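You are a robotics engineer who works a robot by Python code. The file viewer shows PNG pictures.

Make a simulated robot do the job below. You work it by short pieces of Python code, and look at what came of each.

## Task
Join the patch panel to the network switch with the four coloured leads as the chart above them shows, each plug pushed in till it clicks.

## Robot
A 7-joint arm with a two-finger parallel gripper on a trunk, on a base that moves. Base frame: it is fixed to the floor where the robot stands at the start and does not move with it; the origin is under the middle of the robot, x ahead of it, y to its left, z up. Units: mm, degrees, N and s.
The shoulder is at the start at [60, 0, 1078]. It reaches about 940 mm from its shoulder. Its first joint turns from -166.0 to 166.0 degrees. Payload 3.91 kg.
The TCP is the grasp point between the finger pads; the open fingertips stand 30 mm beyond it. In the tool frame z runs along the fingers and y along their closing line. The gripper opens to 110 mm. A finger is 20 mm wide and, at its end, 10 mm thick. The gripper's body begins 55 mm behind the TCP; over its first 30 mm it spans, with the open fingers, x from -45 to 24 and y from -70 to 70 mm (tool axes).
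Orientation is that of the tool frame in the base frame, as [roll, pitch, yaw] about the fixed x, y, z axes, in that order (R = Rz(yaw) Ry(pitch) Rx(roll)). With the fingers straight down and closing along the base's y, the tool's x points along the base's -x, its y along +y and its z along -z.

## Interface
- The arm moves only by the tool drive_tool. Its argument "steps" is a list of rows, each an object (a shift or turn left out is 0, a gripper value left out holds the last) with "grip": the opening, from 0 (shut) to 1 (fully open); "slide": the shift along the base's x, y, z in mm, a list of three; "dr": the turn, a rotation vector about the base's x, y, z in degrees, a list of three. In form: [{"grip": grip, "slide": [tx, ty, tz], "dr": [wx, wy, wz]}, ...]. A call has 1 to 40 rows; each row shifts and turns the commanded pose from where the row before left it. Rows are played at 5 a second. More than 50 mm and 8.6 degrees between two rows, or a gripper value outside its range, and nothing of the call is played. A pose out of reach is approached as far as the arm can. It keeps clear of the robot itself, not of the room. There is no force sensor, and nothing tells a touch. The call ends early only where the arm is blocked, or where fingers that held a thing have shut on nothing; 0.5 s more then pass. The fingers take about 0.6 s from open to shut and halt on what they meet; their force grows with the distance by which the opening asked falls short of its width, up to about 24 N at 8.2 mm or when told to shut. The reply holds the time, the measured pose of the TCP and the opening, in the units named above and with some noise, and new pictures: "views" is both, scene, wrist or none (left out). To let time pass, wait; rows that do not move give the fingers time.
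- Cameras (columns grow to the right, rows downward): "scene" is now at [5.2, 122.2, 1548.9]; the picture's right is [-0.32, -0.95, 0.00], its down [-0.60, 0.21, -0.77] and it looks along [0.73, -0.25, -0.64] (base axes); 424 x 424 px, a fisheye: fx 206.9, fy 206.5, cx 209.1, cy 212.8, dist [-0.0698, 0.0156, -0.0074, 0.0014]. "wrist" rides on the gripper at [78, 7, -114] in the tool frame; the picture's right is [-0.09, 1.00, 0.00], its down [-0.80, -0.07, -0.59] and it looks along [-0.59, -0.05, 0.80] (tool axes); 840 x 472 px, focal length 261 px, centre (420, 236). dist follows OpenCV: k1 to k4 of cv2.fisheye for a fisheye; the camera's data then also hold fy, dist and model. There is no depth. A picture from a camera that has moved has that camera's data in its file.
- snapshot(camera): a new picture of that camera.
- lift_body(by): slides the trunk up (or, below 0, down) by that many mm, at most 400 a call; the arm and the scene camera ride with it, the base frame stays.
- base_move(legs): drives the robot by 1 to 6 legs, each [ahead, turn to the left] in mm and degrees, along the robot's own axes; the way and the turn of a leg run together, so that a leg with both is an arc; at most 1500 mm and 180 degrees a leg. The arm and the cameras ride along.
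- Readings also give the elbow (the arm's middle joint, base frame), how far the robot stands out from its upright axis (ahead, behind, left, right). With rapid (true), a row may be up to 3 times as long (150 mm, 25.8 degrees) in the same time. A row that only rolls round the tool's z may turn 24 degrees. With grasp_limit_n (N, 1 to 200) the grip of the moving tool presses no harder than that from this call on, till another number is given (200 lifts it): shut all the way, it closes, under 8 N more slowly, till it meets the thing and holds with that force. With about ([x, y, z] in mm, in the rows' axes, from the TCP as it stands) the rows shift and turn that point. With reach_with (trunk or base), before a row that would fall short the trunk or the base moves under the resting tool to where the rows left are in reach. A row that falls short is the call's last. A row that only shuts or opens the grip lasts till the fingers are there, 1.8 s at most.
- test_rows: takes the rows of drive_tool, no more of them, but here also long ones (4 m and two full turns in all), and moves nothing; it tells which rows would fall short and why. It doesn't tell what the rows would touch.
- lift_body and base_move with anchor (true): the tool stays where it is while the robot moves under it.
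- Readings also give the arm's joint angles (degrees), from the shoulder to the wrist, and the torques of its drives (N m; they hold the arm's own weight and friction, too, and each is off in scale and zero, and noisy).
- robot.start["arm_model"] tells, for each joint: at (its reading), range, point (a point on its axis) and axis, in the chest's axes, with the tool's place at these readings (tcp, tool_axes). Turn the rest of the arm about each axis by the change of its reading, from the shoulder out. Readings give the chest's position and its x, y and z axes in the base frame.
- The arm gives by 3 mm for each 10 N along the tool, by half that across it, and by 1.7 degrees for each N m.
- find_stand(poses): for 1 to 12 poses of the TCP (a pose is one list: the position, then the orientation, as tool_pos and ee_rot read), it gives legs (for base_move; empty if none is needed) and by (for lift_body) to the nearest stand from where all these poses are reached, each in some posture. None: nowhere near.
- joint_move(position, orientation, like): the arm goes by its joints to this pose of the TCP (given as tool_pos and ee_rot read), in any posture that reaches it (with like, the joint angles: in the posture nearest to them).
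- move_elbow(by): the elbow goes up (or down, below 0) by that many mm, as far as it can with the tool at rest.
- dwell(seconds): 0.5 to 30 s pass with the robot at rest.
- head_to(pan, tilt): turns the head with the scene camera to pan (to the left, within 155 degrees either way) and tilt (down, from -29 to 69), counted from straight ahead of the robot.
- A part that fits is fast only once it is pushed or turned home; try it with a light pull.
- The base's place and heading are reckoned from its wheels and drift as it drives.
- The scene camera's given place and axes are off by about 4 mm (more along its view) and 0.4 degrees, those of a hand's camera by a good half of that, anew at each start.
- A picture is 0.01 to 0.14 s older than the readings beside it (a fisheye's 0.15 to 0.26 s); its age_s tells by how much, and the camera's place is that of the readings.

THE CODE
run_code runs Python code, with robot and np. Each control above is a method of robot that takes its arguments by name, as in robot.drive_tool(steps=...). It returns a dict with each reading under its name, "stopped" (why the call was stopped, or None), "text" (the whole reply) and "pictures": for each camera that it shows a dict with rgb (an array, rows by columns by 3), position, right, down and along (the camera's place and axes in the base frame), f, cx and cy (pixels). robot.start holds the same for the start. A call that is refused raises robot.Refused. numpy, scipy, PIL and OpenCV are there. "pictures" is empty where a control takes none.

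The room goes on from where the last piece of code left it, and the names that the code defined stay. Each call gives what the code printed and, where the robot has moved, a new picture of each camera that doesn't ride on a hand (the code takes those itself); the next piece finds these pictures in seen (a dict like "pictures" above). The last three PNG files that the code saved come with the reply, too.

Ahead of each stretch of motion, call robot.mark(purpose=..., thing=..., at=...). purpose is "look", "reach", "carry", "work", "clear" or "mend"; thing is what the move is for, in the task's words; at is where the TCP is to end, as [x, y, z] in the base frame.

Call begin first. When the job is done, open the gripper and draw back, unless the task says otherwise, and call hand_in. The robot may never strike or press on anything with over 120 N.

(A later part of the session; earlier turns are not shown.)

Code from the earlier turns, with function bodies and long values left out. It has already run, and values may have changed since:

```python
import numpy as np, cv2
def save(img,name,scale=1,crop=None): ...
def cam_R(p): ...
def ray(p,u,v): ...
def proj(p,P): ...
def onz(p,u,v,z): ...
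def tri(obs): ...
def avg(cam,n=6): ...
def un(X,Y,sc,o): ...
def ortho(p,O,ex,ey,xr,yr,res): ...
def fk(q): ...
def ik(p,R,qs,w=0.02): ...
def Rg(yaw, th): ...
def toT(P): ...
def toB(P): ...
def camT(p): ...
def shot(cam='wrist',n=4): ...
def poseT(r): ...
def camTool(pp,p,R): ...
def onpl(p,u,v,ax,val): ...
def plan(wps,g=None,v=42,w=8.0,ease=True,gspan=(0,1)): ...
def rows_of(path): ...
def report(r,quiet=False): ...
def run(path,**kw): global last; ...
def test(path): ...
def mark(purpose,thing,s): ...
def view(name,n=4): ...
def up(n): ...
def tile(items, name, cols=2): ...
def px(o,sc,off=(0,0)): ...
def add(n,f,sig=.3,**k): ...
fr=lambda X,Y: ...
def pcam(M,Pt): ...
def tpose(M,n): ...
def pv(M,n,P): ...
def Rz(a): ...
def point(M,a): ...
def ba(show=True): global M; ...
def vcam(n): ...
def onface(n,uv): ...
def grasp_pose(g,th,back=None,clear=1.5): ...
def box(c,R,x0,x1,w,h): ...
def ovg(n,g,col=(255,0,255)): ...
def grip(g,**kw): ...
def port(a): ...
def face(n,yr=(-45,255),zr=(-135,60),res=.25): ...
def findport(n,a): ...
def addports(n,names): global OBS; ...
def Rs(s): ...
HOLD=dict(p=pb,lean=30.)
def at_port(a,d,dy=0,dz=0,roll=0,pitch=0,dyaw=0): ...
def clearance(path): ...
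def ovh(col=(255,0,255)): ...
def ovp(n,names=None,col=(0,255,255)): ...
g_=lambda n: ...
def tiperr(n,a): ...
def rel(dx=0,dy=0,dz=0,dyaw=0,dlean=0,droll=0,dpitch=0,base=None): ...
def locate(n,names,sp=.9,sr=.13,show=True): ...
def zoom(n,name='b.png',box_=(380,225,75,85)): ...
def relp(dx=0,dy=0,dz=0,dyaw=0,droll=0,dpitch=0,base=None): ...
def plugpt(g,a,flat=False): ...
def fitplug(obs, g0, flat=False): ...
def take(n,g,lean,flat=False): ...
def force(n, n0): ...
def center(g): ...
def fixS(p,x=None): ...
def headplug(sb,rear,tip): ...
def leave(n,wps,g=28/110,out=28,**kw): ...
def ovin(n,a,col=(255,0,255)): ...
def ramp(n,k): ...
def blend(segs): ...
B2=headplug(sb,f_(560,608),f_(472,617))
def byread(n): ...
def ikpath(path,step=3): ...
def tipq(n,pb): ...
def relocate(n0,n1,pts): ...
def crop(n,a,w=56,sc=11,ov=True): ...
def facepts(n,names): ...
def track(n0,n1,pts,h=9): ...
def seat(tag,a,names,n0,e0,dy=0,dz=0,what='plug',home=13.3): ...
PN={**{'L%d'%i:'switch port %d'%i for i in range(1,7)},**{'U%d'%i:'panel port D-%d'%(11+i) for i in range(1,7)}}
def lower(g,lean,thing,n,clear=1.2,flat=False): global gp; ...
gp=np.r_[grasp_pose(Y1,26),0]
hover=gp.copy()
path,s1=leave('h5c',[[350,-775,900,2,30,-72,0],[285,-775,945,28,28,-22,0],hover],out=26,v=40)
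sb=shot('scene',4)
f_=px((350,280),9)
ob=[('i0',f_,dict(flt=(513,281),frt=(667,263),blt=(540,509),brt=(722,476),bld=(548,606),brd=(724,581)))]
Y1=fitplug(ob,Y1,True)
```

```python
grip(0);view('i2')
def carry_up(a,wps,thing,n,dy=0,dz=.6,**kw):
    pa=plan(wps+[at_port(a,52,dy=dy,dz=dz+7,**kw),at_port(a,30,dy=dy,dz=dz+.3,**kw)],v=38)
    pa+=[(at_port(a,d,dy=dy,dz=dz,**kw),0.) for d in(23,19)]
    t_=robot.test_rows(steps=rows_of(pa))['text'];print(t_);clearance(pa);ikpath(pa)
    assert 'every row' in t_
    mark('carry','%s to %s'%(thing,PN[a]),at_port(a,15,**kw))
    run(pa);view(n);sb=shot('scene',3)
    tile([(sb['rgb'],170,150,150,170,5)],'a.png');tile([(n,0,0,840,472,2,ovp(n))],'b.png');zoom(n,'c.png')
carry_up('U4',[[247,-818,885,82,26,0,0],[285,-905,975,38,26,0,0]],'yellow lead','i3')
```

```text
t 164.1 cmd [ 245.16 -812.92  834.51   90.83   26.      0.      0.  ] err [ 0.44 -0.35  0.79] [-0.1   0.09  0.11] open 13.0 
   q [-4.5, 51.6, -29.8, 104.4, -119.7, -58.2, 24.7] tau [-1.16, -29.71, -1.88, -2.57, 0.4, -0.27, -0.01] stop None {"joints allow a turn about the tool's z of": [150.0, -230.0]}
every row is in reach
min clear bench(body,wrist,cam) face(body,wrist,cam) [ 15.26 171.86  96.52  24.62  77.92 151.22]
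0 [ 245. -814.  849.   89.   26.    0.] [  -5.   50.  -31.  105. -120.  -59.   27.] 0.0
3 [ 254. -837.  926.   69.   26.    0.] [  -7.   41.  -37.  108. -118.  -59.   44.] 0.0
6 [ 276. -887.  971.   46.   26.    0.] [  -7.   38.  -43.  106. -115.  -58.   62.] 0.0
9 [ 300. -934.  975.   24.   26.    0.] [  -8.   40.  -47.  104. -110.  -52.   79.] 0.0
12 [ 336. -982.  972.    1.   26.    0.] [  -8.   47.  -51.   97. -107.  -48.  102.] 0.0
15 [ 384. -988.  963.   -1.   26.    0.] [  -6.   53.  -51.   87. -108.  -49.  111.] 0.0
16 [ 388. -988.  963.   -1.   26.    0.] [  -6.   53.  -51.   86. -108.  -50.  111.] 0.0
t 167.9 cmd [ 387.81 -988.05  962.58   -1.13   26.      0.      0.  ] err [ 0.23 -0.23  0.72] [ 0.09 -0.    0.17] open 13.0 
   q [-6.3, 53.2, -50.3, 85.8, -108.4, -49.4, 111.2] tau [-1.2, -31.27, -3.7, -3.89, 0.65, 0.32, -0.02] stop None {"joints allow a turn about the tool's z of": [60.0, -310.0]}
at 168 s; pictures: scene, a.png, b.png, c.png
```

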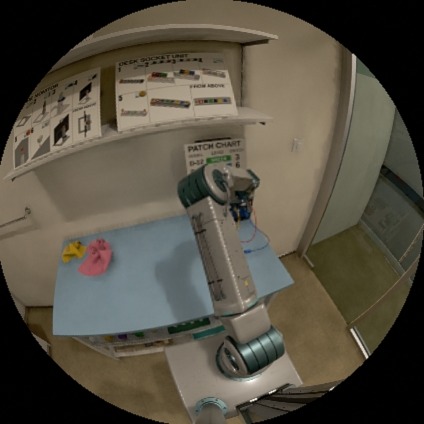

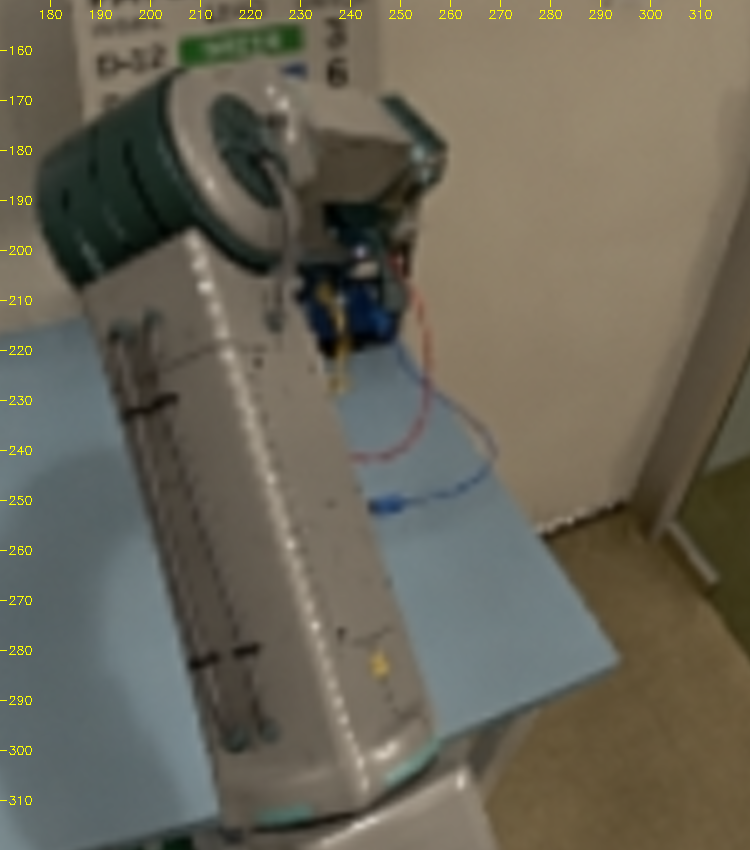

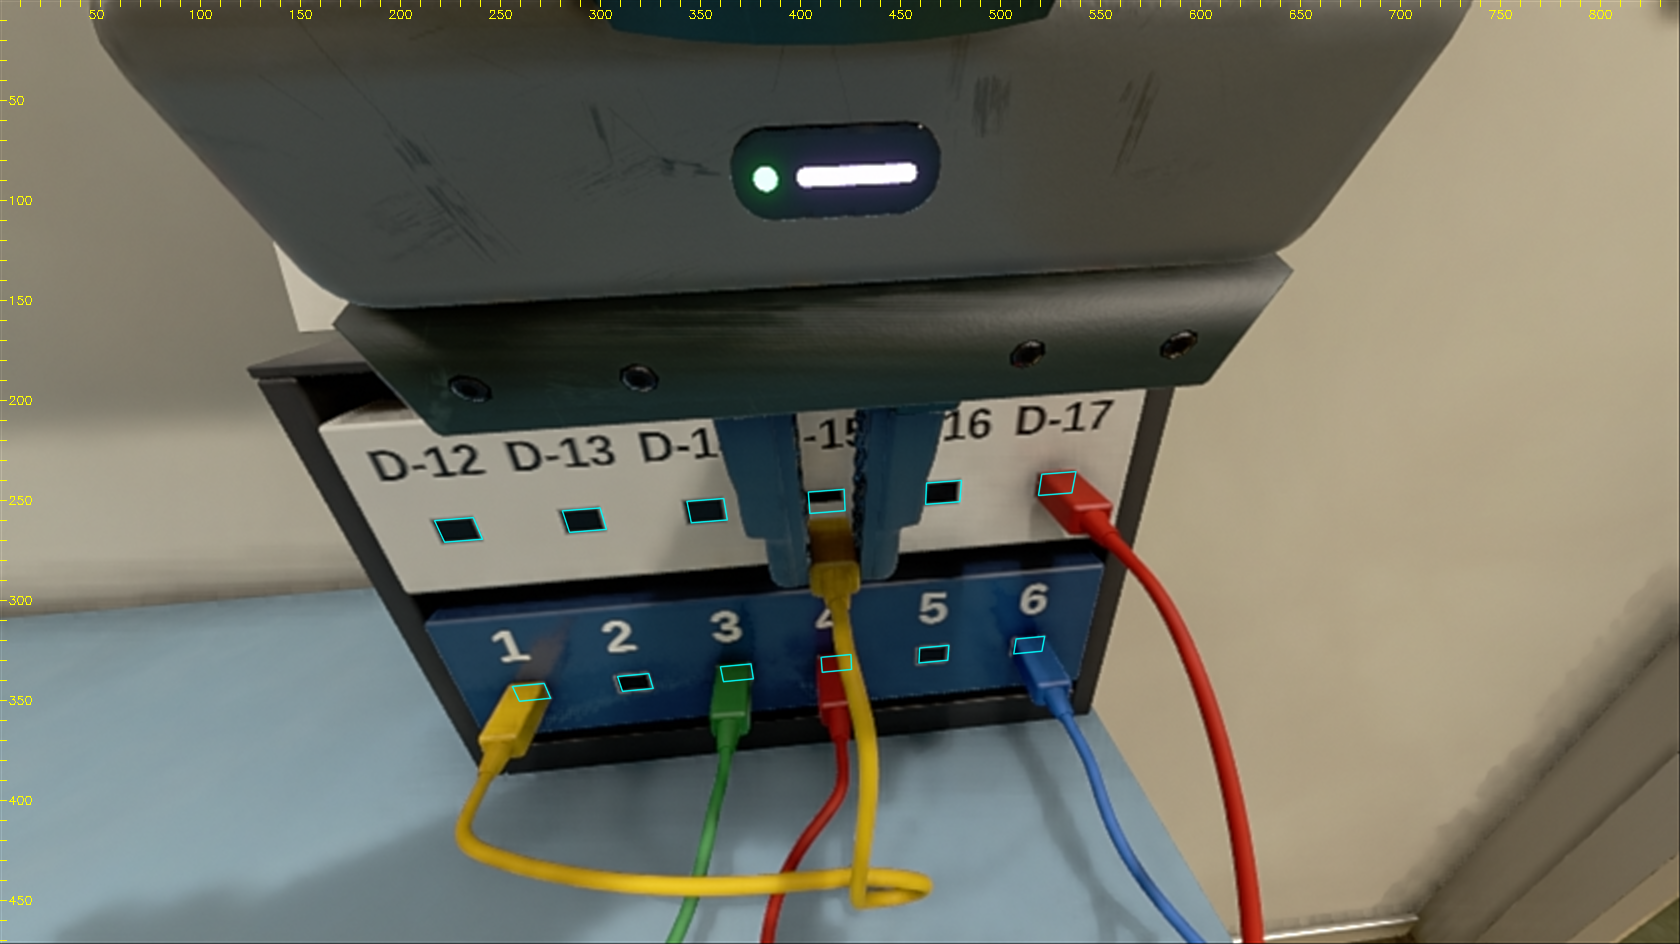

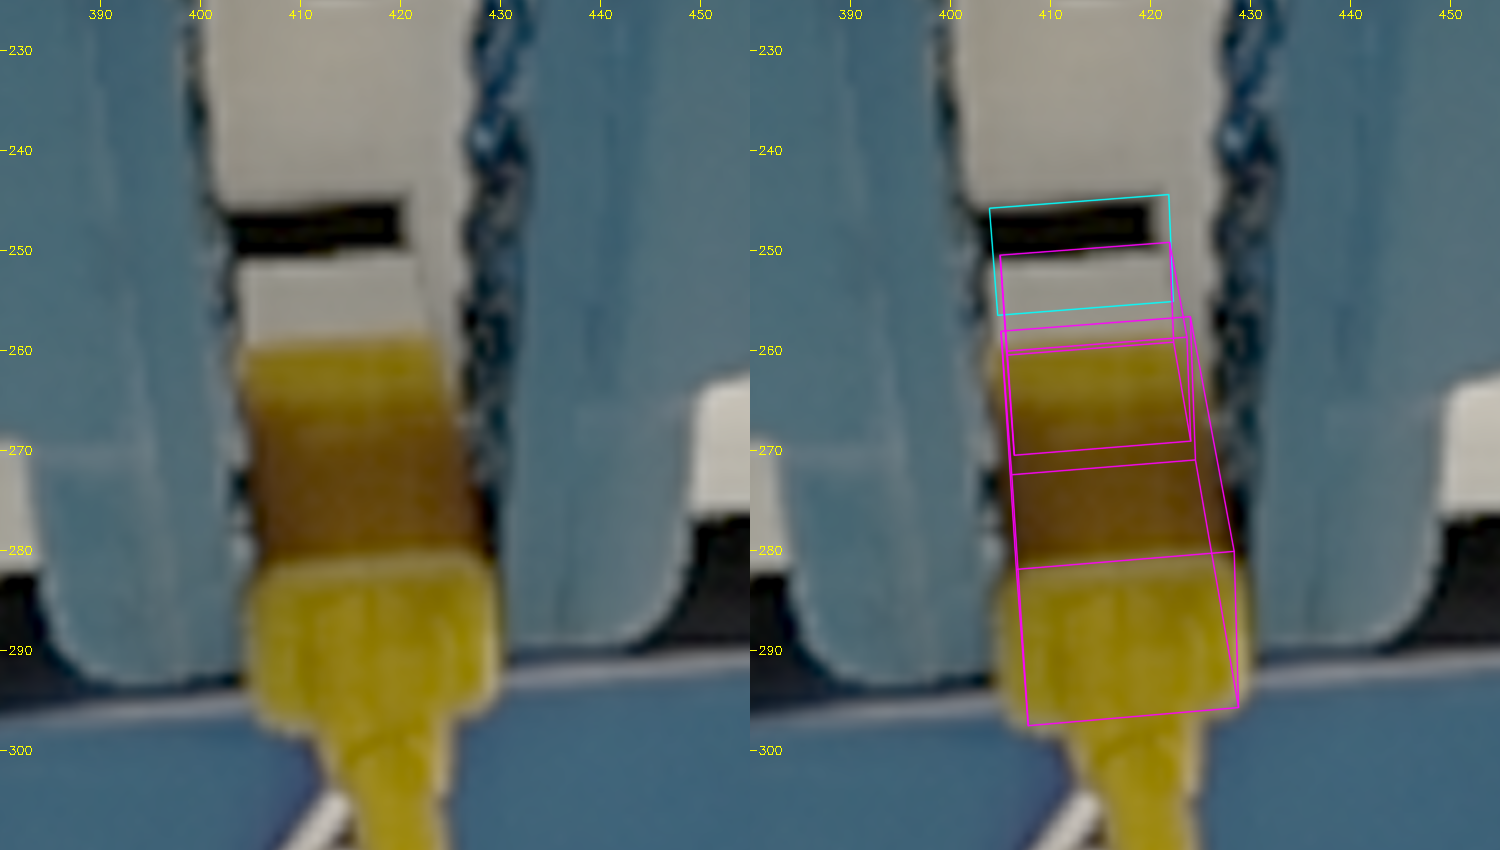

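```python
NM=['U1','U2','U3','U5','L2','L5'];locate('i3',NM);e=tiperr('i3','U4')
def facepts(n,names): return [tuple(pv(M,n,[port(a)])[0]) for a in names]+[tuple(pv(M,n,[port(a)+[0,0,25.5]])[0]) for a in names if a[0]=='L']
ok=seat('i4','U4',['U1','U2','L2','L5'],'i3',e[0],dy=.5,dz=float(np.clip(.5-e[2],-1,1)),what='yellow plug',home=13.0)
```

```text
i3 dev [ 0.13 -1.14 -0.01  0.09 -0.    0.18] res px 0.49 [6, 6, 13, 25, 6, 5]
tip rel port [-5.12 -0.94  0.63] axis deg [0.17 0.06]
t 169.2 cmd [ 397.95 -987.74  962.44   -1.13   26.      0.      0.  ] err [-1.27 -0.51  0.46] [0.09 0.1  0.07] open 13.0 
   q [-6.1, 54.2, -50.4, 83.5, -109.0, -50.1, 113.0] tau [-2.43, -31.73, -3.6, -4.73, 1.2, 0.48, 0.01] stop None {"joints allow a turn about the tool's z of": [60.0, -310.0]}
i4a dev [-1.58 -1.19  0.89  0.06  0.08  0.13] res px 0.05 [6, 6, 6, 5]
tip rel port [ 3.26 -0.57  1.34] axis deg [ 0.12 -0.03]
force N [2.63 0.31 0.42]
t 170.6 cmd [ 413.24 -988.05  962.44   -1.13   26.      0.      0.  ] err [-7.61  0.99  1.86] [0.19 0.7  0.11] open 13.0 
   q [-5.5, 55.9, -50.7, 80.1, -110.1, -51.7, 115.8] tau [-2.8, -34.67, -3.31, -7.38, 3.41, 1.89, -0.02] stop None {"joints allow a turn about the tool's z of": [50.0, -310.0]}
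i4b dev [-7.24 -1.19  1.22  0.24  0.71  0.16] res px 0.13 [7, 8, 5, 5]
tip rel port [12.6  -0.59  1.24] axis deg [ 0.14 -0.66]
force N [14.13 -1.49  0.65]
t 171.1 cmd [ 415.91 -988.1   962.44   -1.13   26.      0.      0.  ] err [-9.96  1.01  2.06] [0.38 1.19 0.2 ] open 13.0 
   q [-5.4, 56.2, -50.9, 79.4, -110.6, -52.3, 116.5] tau [-3.93, -36.62, -3.14, -9.22, 5.07, 2.85, -0.01] stop None {"joints allow a turn about the tool's z of": [50.0, -310.0]}
i4b dev [-9.56 -1.26  1.48  0.37  1.14  0.24] res px 0.09 [7, 8, 5, 5]
tip rel port [12.74 -0.59  1.2 ] axis deg [ 0.23 -1.09]
force N [22.4  -2.27  0.94]
t 172.2 cmd [ 403.04 -987.84  962.44   -1.13   26.      0.      0.  ] err [ 2.5  -0.6   0.36] [-0.01 -0.4   0.03] open 13.0 
   q [-5.9, 54.9, -50.4, 82.1, -108.6, -49.9, 113.7] tau [-1.08, -31.94, -3.45, -2.48, -0.33, -0.44, -0.09] stop None {"joints allow a turn about the tool's z of": [60.0, -310.0]}
i4c [ 2.45 -1.18  0.54 -0.03 -0.39  0.05] [-0.  0.  0. -0.  0. -0.  0.  0.  0.  0. -0. -0.]
tip rel port [12.6  -0.57  1.31] axis deg [0.04 0.45]
force N [-6.26  1.73  1.11]
at 172 s; pictures: scene, b.png
```

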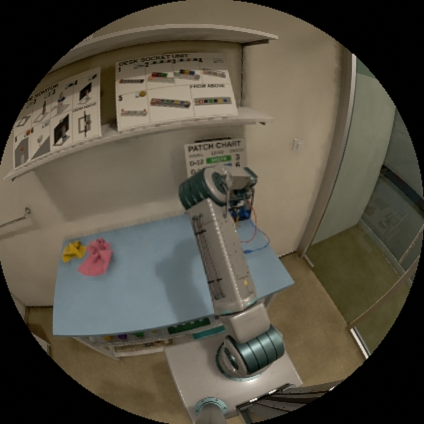

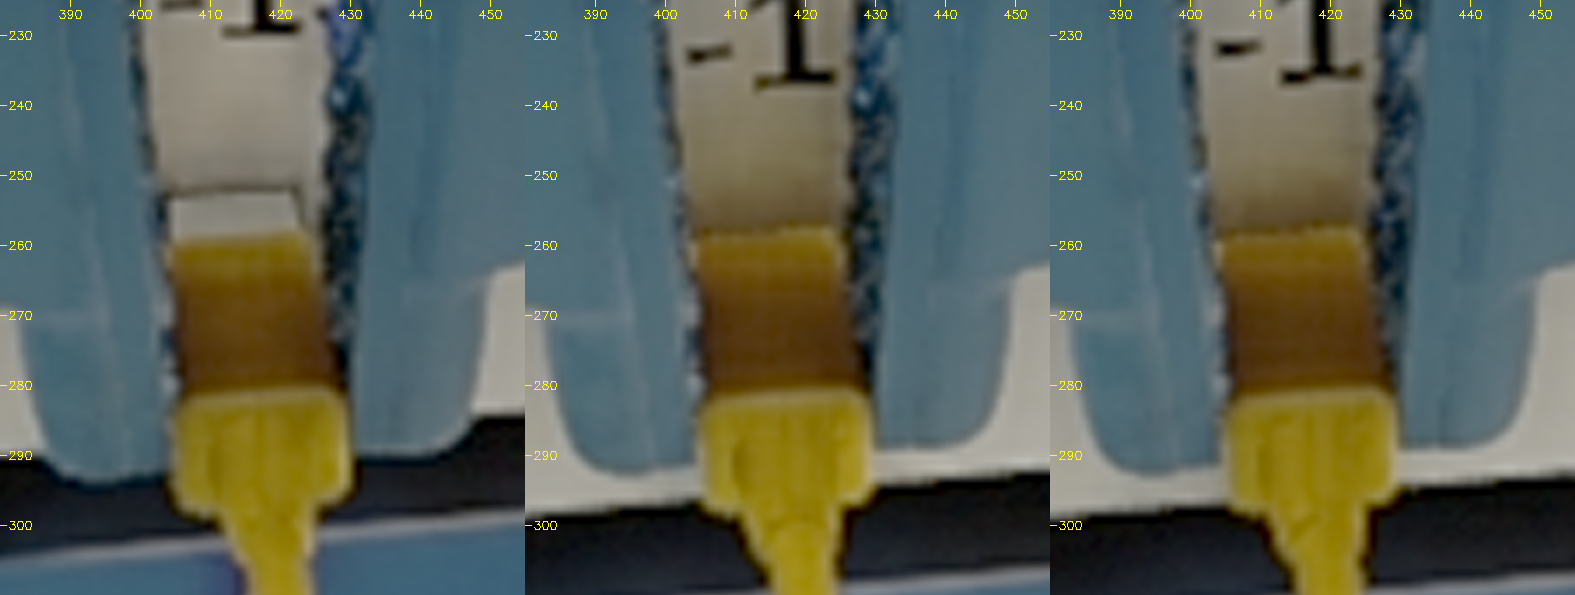

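```python
f_=px((320,305),10,(0,700))
B2=fitplug([('f0',f_,dict(brt=(128,915),blt=(300,853),frt=(213,1150),flt=(403,1062)))],B2,True)
gp=np.r_[grasp_pose(B2,26),0];hover=gp.copy();hover[:3]+=[0,0,55]-8*Rz(B2[2])[:,0]
path,s1=leave('i4c',[[340,-992,1005,6,26,0,0],[232,-1006,965,55,26,0,0],hover],out=24,v=40);ikpath(path,2)
mark('clear','yellow plug in panel port D-15',path[4][0])
run(path[:5]);view('i5',2)
mark('reach','blue lead, second plug',gp)
run(path[5:]);view('j0');sb=shot('scene',4)
tile([('i5',0,130,840,342,1.5),('j0',0,130,840,342,1.5)],'a.png',1)
tile([('j0',350,280,150,110,9,ovg('j0',B2))],'b.png');tile([(sb['rgb'],160,170,130,140,6)],'c.png')
```

```text
plug [ 228.26 -973.97   81.3 ] flat True rms px 0.58
min clear bench(body,wrist,cam) face(body,wrist,cam) [ 56.5  213.1  137.76  12.18  65.65 138.95]
14 every row is in reach
0 [ 405. -988.  962.   -1.   26.    0.] [  -5.   55.  -50.   81. -109.  -50.  114.] 0.0
2 [ 400. -988.  976.   -1.   26.    0.] [  -6.   54.  -51.   82. -110.  -51.  115.] 0.0
4 [ 342. -992. 1005.    6.   26.    0.] [  -6.   45.  -52.   93. -111.  -53.  102.] 0.0
6 [ 290. -998.  999.   20.   26.    0.] [  -1.   41.  -49.   99. -113.  -57.   81.] 0.0
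8 [  256. -1002.   987.    35.    26.     0.] [   4.   41.  -46.  100. -116.  -63.   65.] 0.0
10 [  236. -1005.   971.    50.    26.     0.] [   8.   42.  -43.   99. -120.  -67.   51.] 0.0
12 [  227. -1007.   944.    65.    26.     0.] [  12.   46.  -40.   96. -123.  -71.   39.] 0.0
14 [  223. -1007.   901.    78.    26.     0.] [  14.   52.  -37.   92. -126.  -72.   28.] 0.0
15 [  223. -1007.   890.    81.    26.     0.] [  14.   53.  -36.   91. -127.  -72.   25.] 0.0
t 174.4 cmd [ 342.18 -991.78 1004.91    5.54   26.      0.      0.  ] err [-2.6  -1.1   0.99] [-0.17 -0.12 -0.13] open 27.7 
   q [-6.7, 45.0, -52.0, 93.1, -111.6, -52.7, 101.4] tau [-0.78, -28.65, -3.24, -4.27, 0.61, 0.17, -0.02] stop None {"joints allow a turn about the tool's z of": [70.0, -300.0]}
t 177.0 cmd [  223.17 -1007.22   890.01    81.3     26.       0.       0.  ] err [ 0.6  -1.34  1.69] [ 0.16 -0.3   0.07] open 27.7 
   q [14.2, 52.8, -36.1, 91.4, -126.9, -71.7, 25.1] tau [-1.15, -31.58, -2.15, -3.11, 0.37, -0.26, -0.02] stop None {"joints allow a turn about the tool's z of": [150.0, -220.0]}
at 177 s; pictures: scene, a.png, b.png, c.png
```

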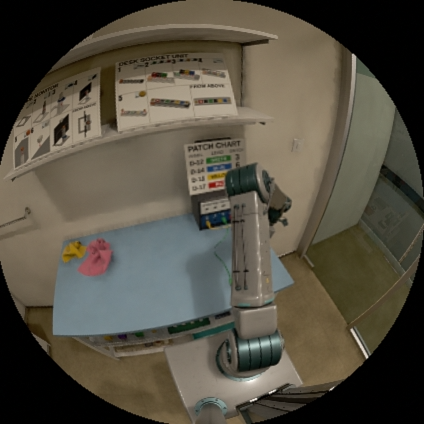

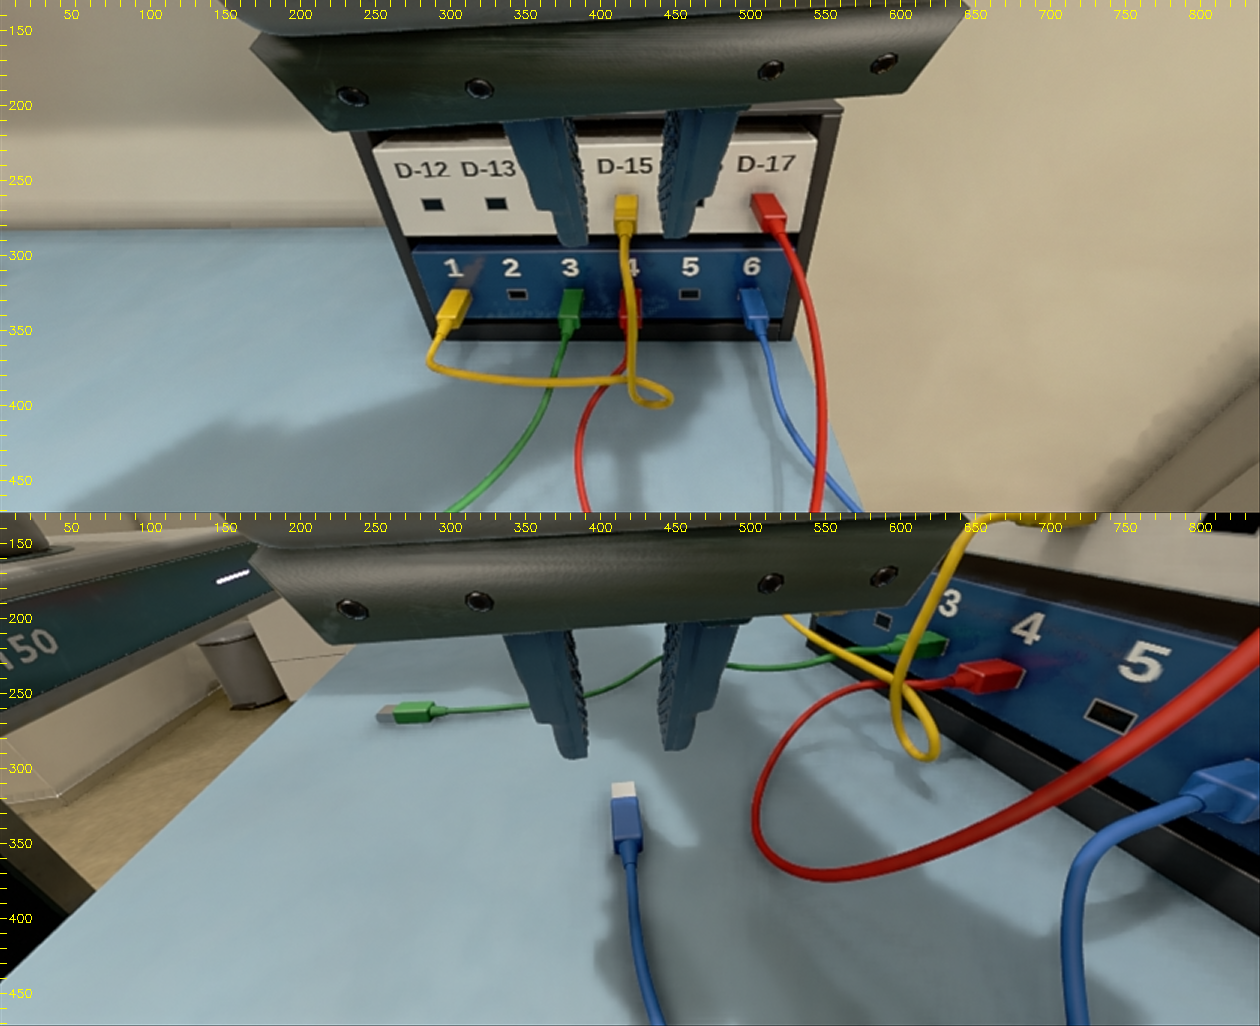

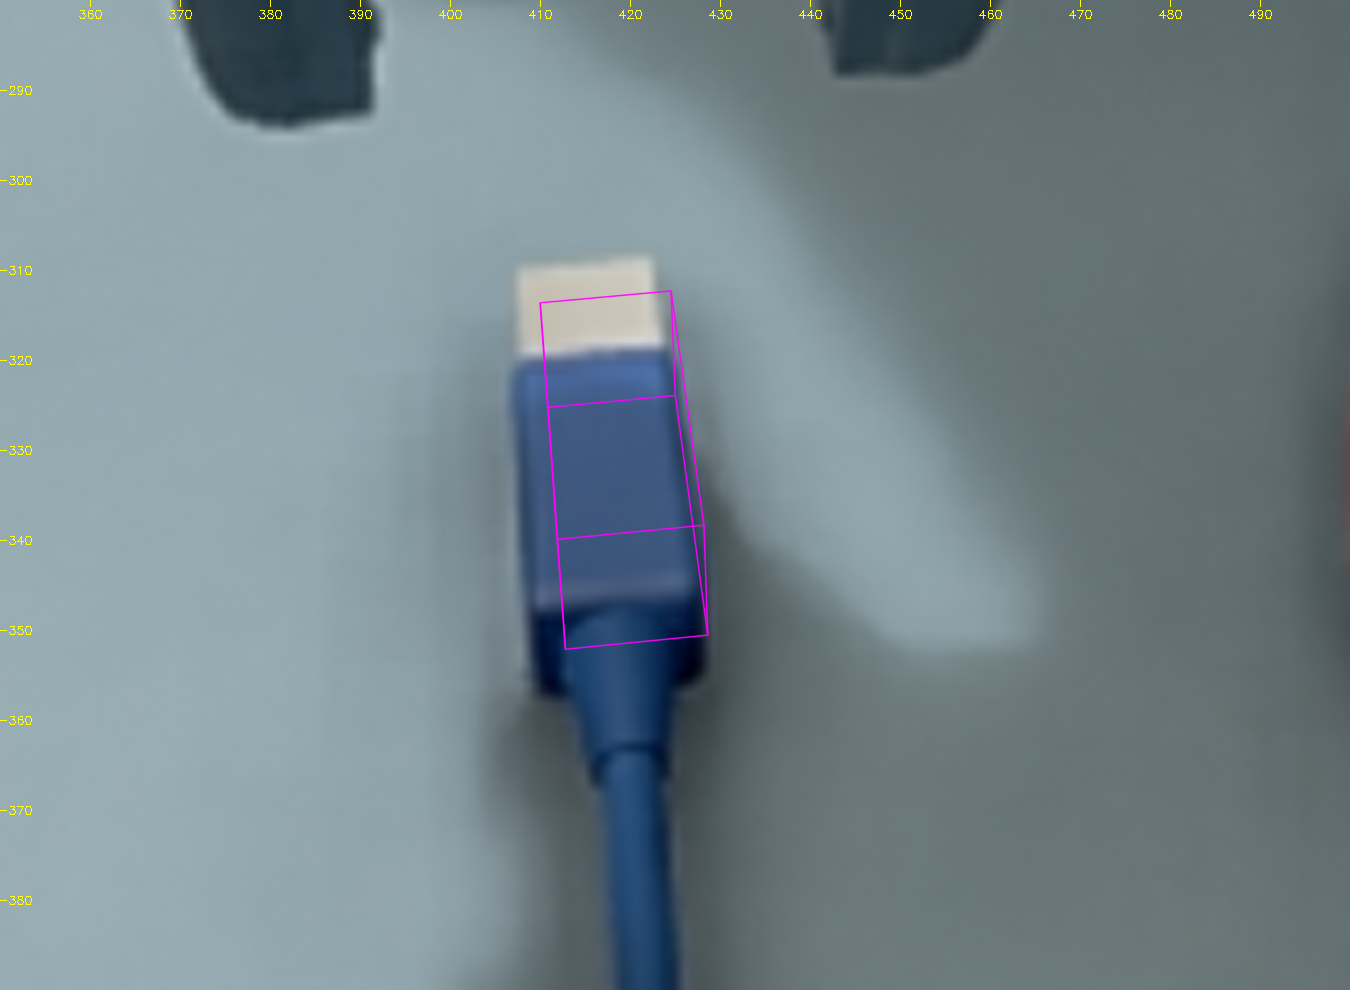

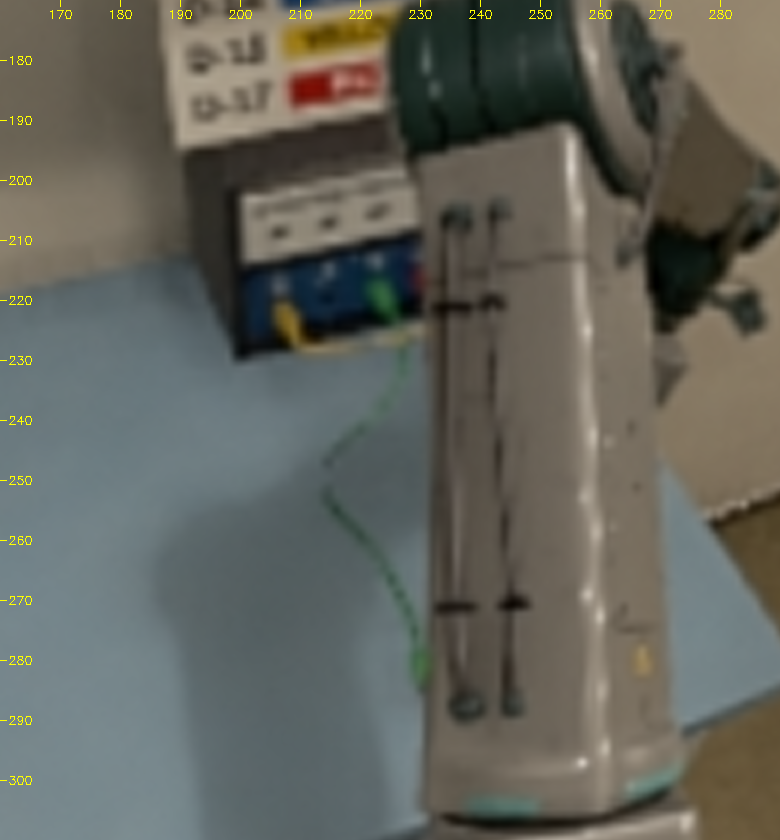

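```python
f_=px((350,280),9)
B2=fitplug([('j0',f_,dict(flt=(513,362),frt=(670,347),blt=(531,615),brt=(701,598),bld=(536,702),brd=(705,682)))],B2,True)
lower(B2,26,'blue lead, second plug','j1',clear=1.0,flat=True)
tile([(g_('j0'),585,195,110,70,9),(g_('i0'),740,275,100,70,9)],'c.png')
```

```text
plug [ 225.91 -978.76   81.44] flat True rms px 0.66
t 178.3 cmd [  222.09 -1004.11   834.51    81.44    26.       0.       0.  ] err [ 0.5   0.08 -0.01] [ 0.09 -0.1  -0.08] open 27.7 
   q [15.4, 58.0, -33.7, 91.5, -123.5, -67.5, 22.0] tau [-0.72, -33.29, -2.48, -2.88, 0.47, -0.15, -0.06] stop None {"joints allow a turn about the tool's z of": [160.0, -220.0]}
in hand [ 25.61  -0.04 -26.86]
at 178 s; pictures: scene, a.png, b.png, c.png
```

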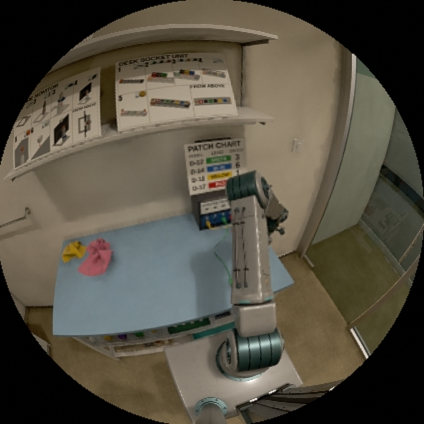

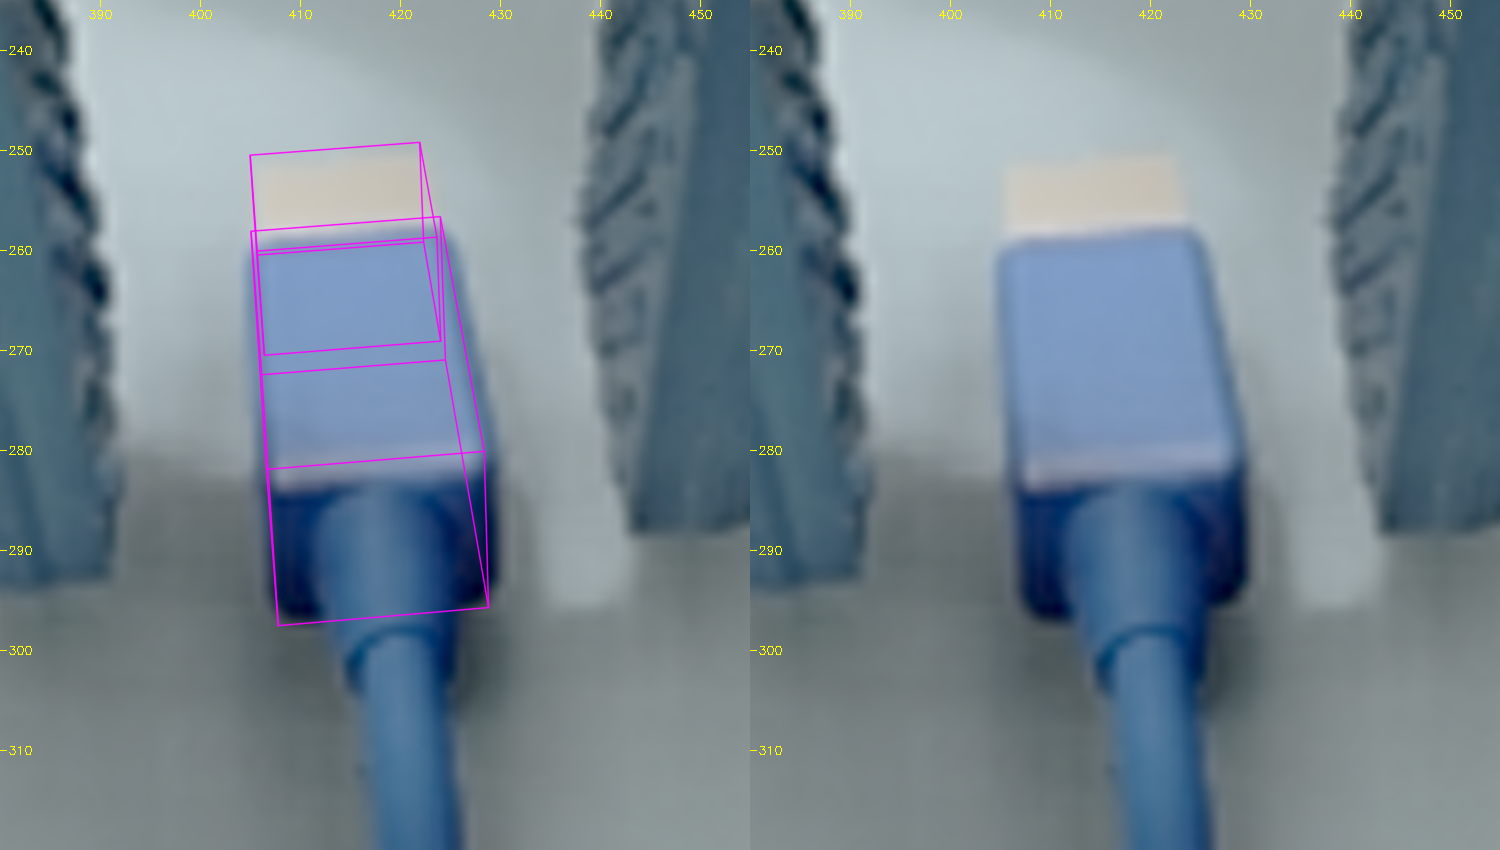

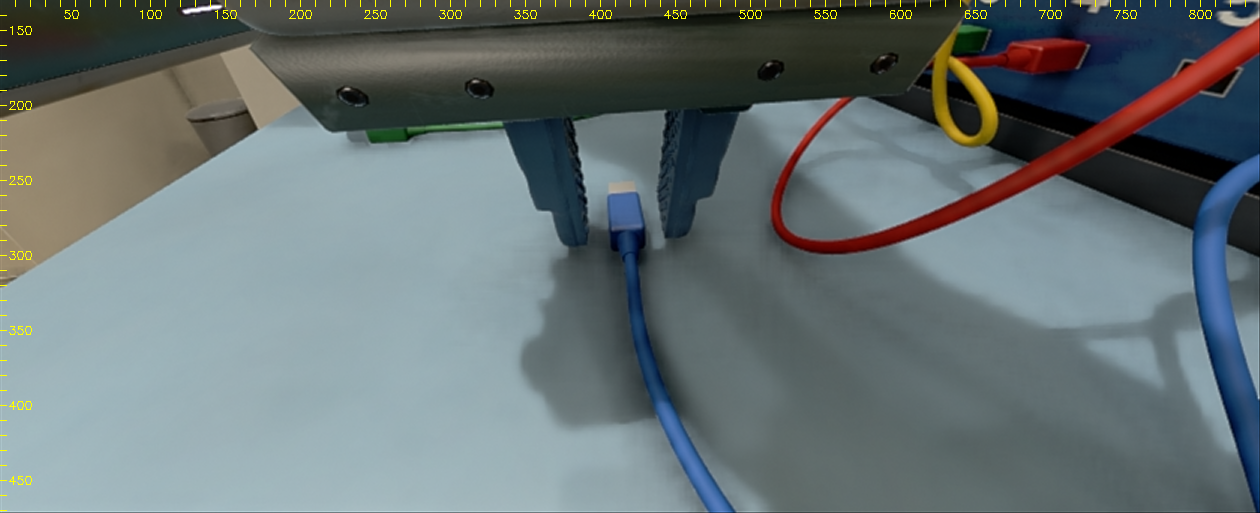

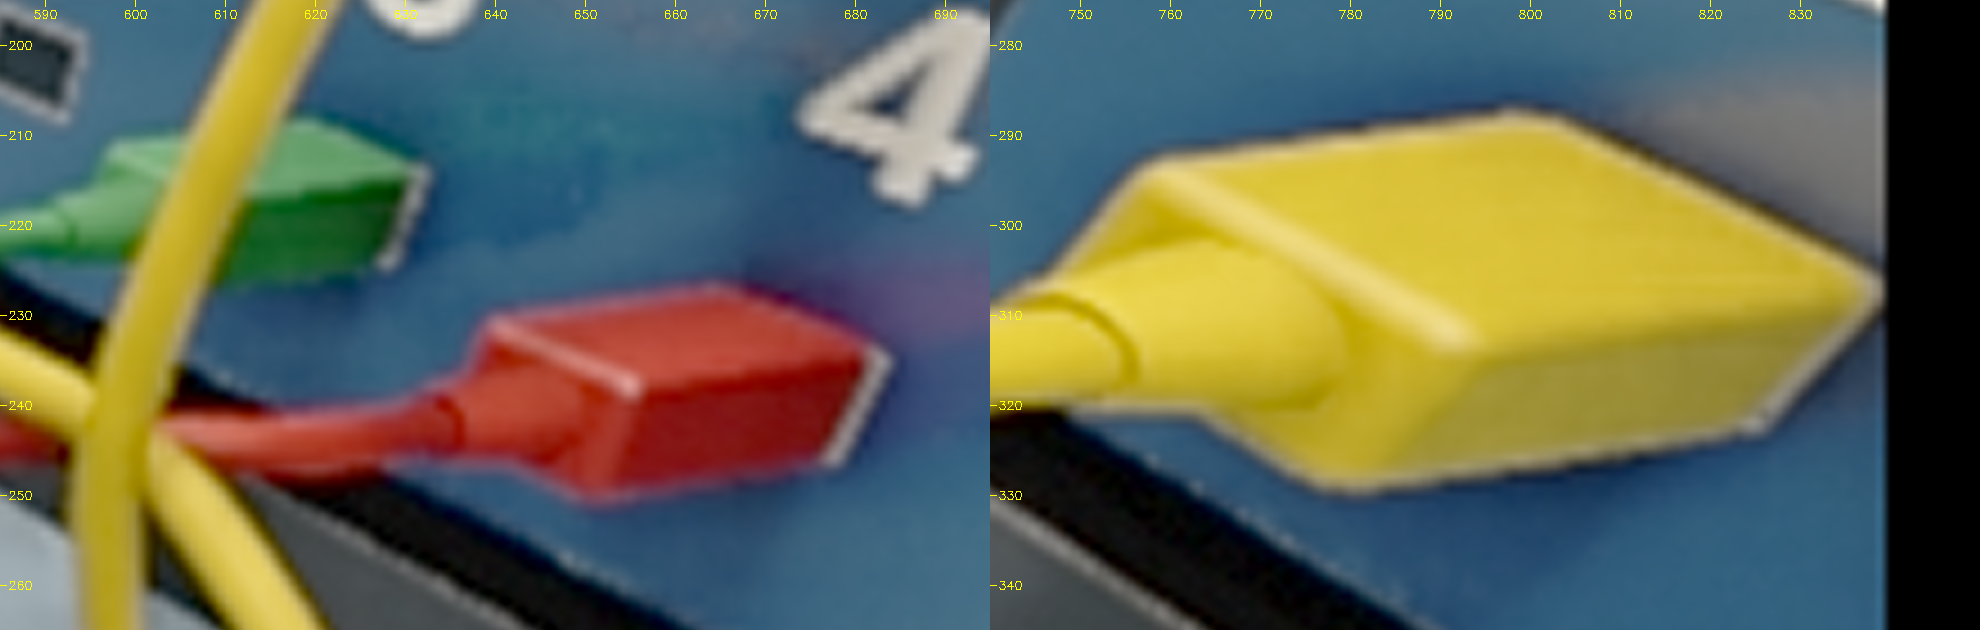

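```python
import inspect
sb=shot('scene',3);view('j2b')
tile([(sb['rgb'],130,130,220,220,5)],'a.png');tile([('j2b',0,0,840,472,1.6)],'b.png')
print(PN, [ (k,port(k)) for k in ['U1','U3']])
```

```text
{'L1': 'switch port 1', 'L2': 'switch port 2', 'L3': 'switch port 3', 'L4': 'switch port 4', 'L5': 'switch port 5', 'L6': 'switch port 6', 'U1': 'panel port D-12', 'U2': 'panel port D-13', 'U3': 'panel port D-14', 'U4': 'panel port D-15', 'U5': 'panel port D-16', 'U6': 'panel port D-17'} [('U1', array([ 434.89, -863.36,  935.12])), ('U3', array([ 433.24, -947.14,  935.12]))]
at 178 s; pictures: a.png, b.png
```

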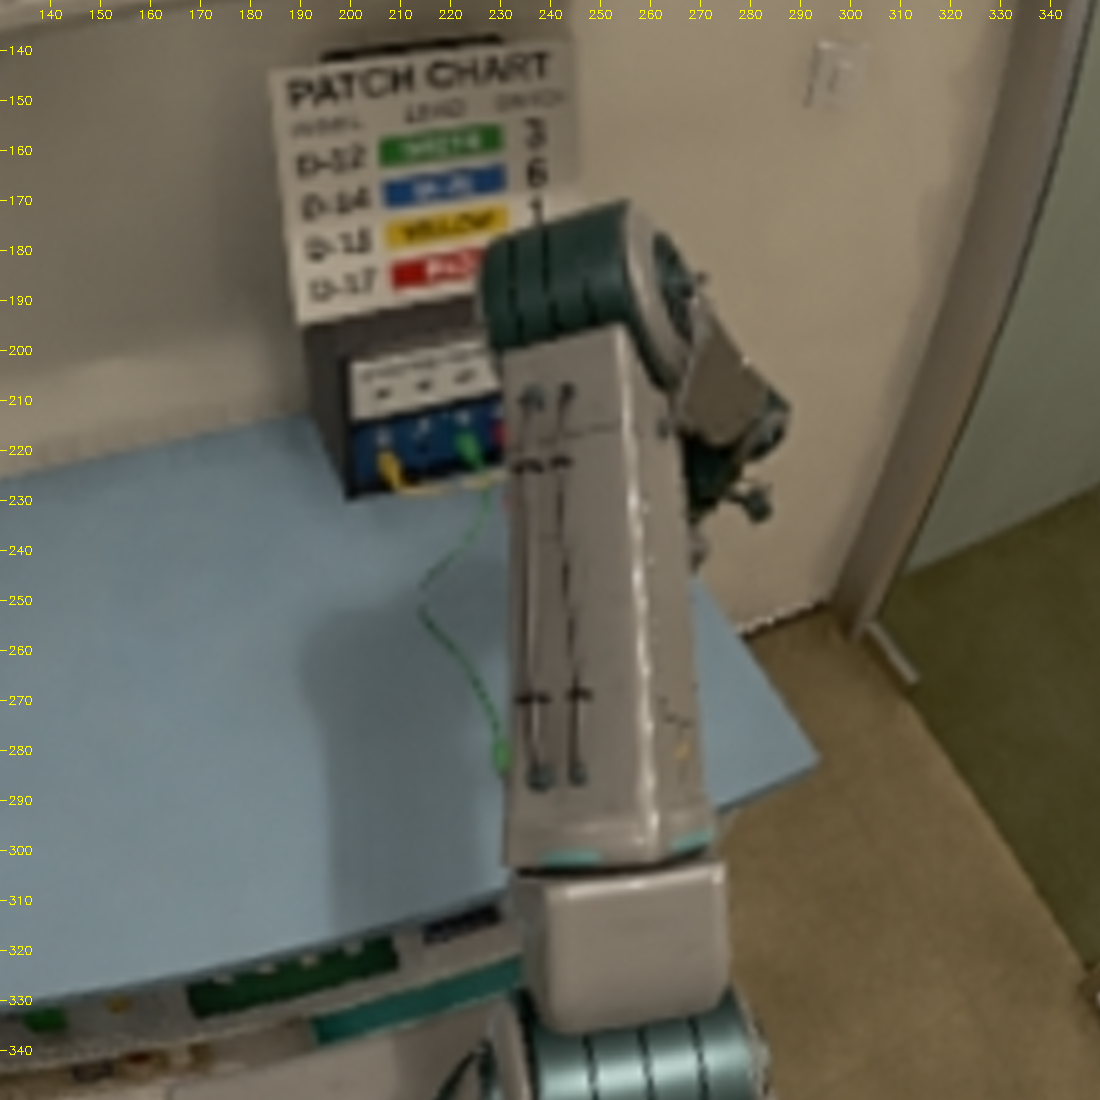

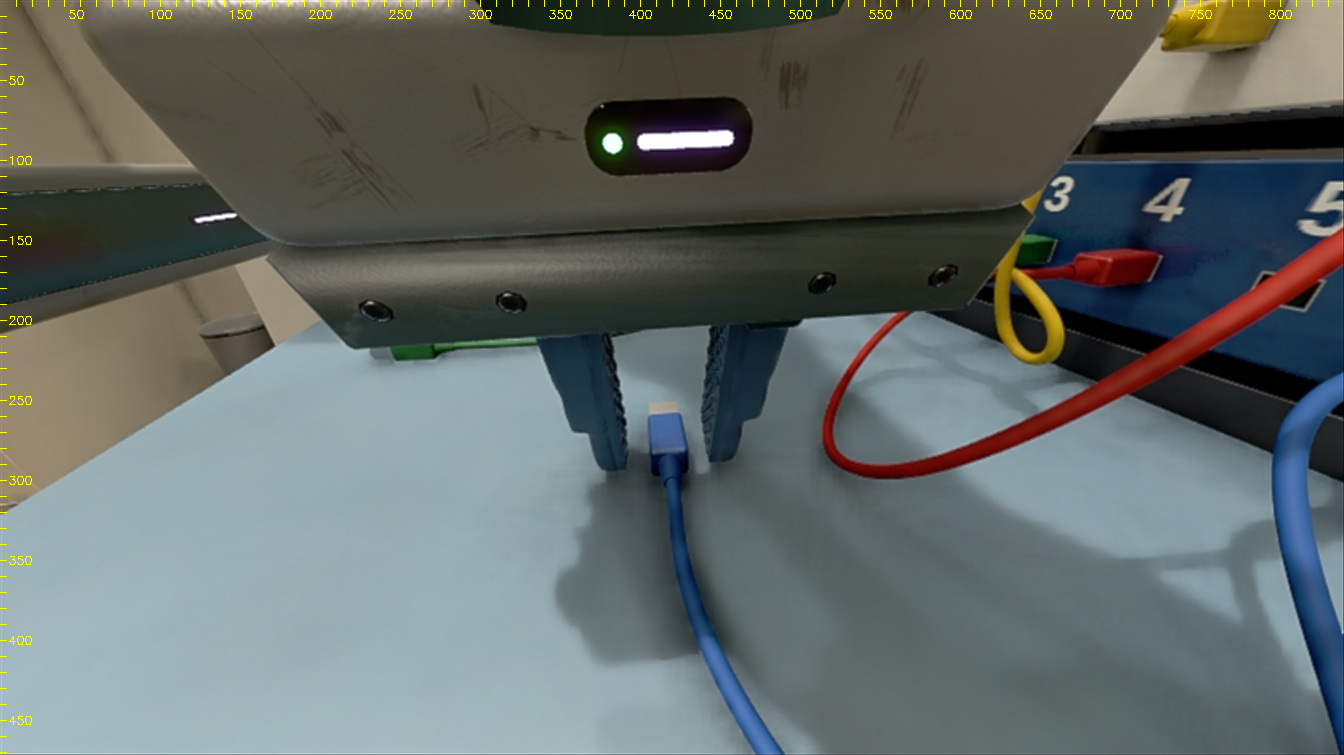

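```python
grip(0);view('j2c')
tile([(g_('j2c'),380,235,75,85,10,ovh()),(g_('j2c'),380,235,75,85,10)],'a.png')
wps=[[218,-1004,890,75,26,0,0],[262,-965,985,35,26,0,0]]
pa=plan(wps+[at_port('U3',52,dy=.5,dz=8),at_port('U3',30,dy=.5,dz=1.3)],v=38)
for s,g in pa: print(s.round(), (s[:3]+Rs(s)@HOLD['p']).round())
```

```text
t 179.5 cmd [  222.09 -1004.11   834.51    81.44    26.       0.       0.  ] err [-0.52 -0.21  0.69] [ 0.09 -0.1  -0.08] open 13.1 
   q [15.4, 58.0, -33.7, 91.7, -123.4, -67.4, 21.8] tau [-1.32, -32.0, -2.33, -2.93, 0.38, -0.2, -0.05] stop None {"joints allow a turn about the tool's z of": [160.0, -220.0]}
[  220. -1004.   849.    80.    26.     0.     0.] [ 225. -979.  822.]
[  218. -1004.   878.    77.    26.     0.     0.] [ 224. -979.  851.]
[  220. -1002.   913.    70.    26.     0.     0.] [ 229. -978.  886.]
[ 226. -994.  939.   62.   26.    0.    0.] [ 238. -972.  912.]
[ 235. -985.  960.   54.   26.    0.    0.] [ 250. -965.  933.]
[ 245. -976.  975.   47.   26.    0.    0.] [ 262. -958.  948.]
[ 256. -968.  984.   39.   26.    0.    0.] [ 276. -952.  957.]
[ 268. -963.  985.   31.   26.    0.    0.] [ 289. -949.  958.]
[ 279. -958.  984.   24.   26.    0.    0.] [ 303. -948.  957.]
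[ 293. -954.  982.   16.   26.    0.    0.] [ 317. -947.  955.]
[ 309. -950.  979.    8.   26.    0.    0.] [ 335. -946.  952.]
[ 335. -946.  974.    1.   26.    0.    0.] [ 361. -946.  947.]
[ 364. -945.  968.   -1.   26.    0.    0.] [ 389. -946.  941.]
[ 378. -945.  963.   -1.   26.    0.    0.] [ 403. -946.  936.]
at 180 s; pictures: scene, a.png
```

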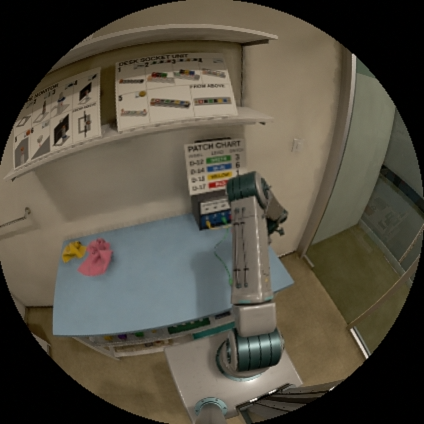

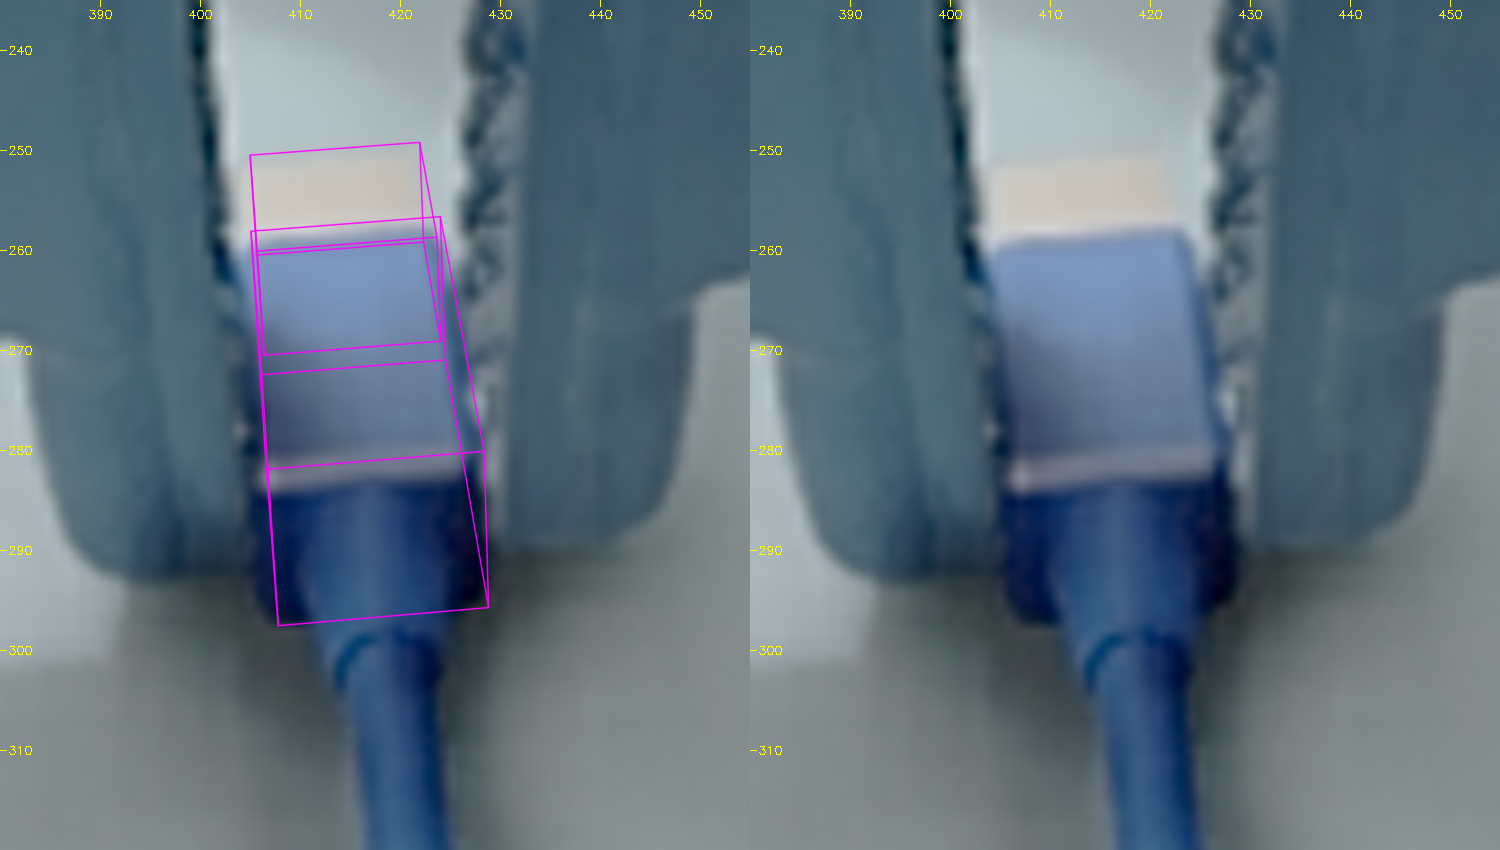

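```python
carry_up('U3',wps,'blue lead','j3',dy=.3,dz=1.0)
NM=['U1','U2','U5','L2','L5']
```

```text
every row is in reach
min clear bench(body,wrist,cam) face(body,wrist,cam) [ 15.52 172.12  96.77  23.79  77.09 150.39]
0 [  220. -1004.   849.    80.    26.     0.] [  15.   57.  -35.   92. -124.  -68.   23.] 0.0
3 [ 226. -994.  939.   62.   26.    0.] [  10.   45.  -40.   99. -122.  -68.   40.] 0.0
6 [ 256. -968.  984.   39.   26.    0.] [   1.   39.  -45.  104. -116.  -61.   63.] 0.0
9 [ 293. -954.  982.   16.   26.    0.] [  -8.   40.  -48.  105. -110.  -50.   85.] 0.0
12 [ 364. -945.  968.   -1.   26.    0.] [ -12.   48.  -51.   95. -108.  -45.  110.] 0.0
15 [ 389. -946.  963.   -1.   26.    0.] [ -11.   51.  -50.   90. -109.  -47.  113.] 0.0
t 183.1 cmd [ 388.64 -945.86  962.98   -1.13   26.      0.      0.  ] err [-0.67 -0.28 -0.28] [ 0.18 -0.    0.11] open 13.1 
   q [-11.5, 51.2, -50.3, 89.6, -108.8, -46.4, 113.4] tau [-0.62, -30.51, -3.34, -3.91, 0.66, 0.31, -0.05] stop None {"joints allow a turn about the tool's z of": [60.0, -320.0]}
at 183 s; pictures: scene, a.png, b.png, c.png
```

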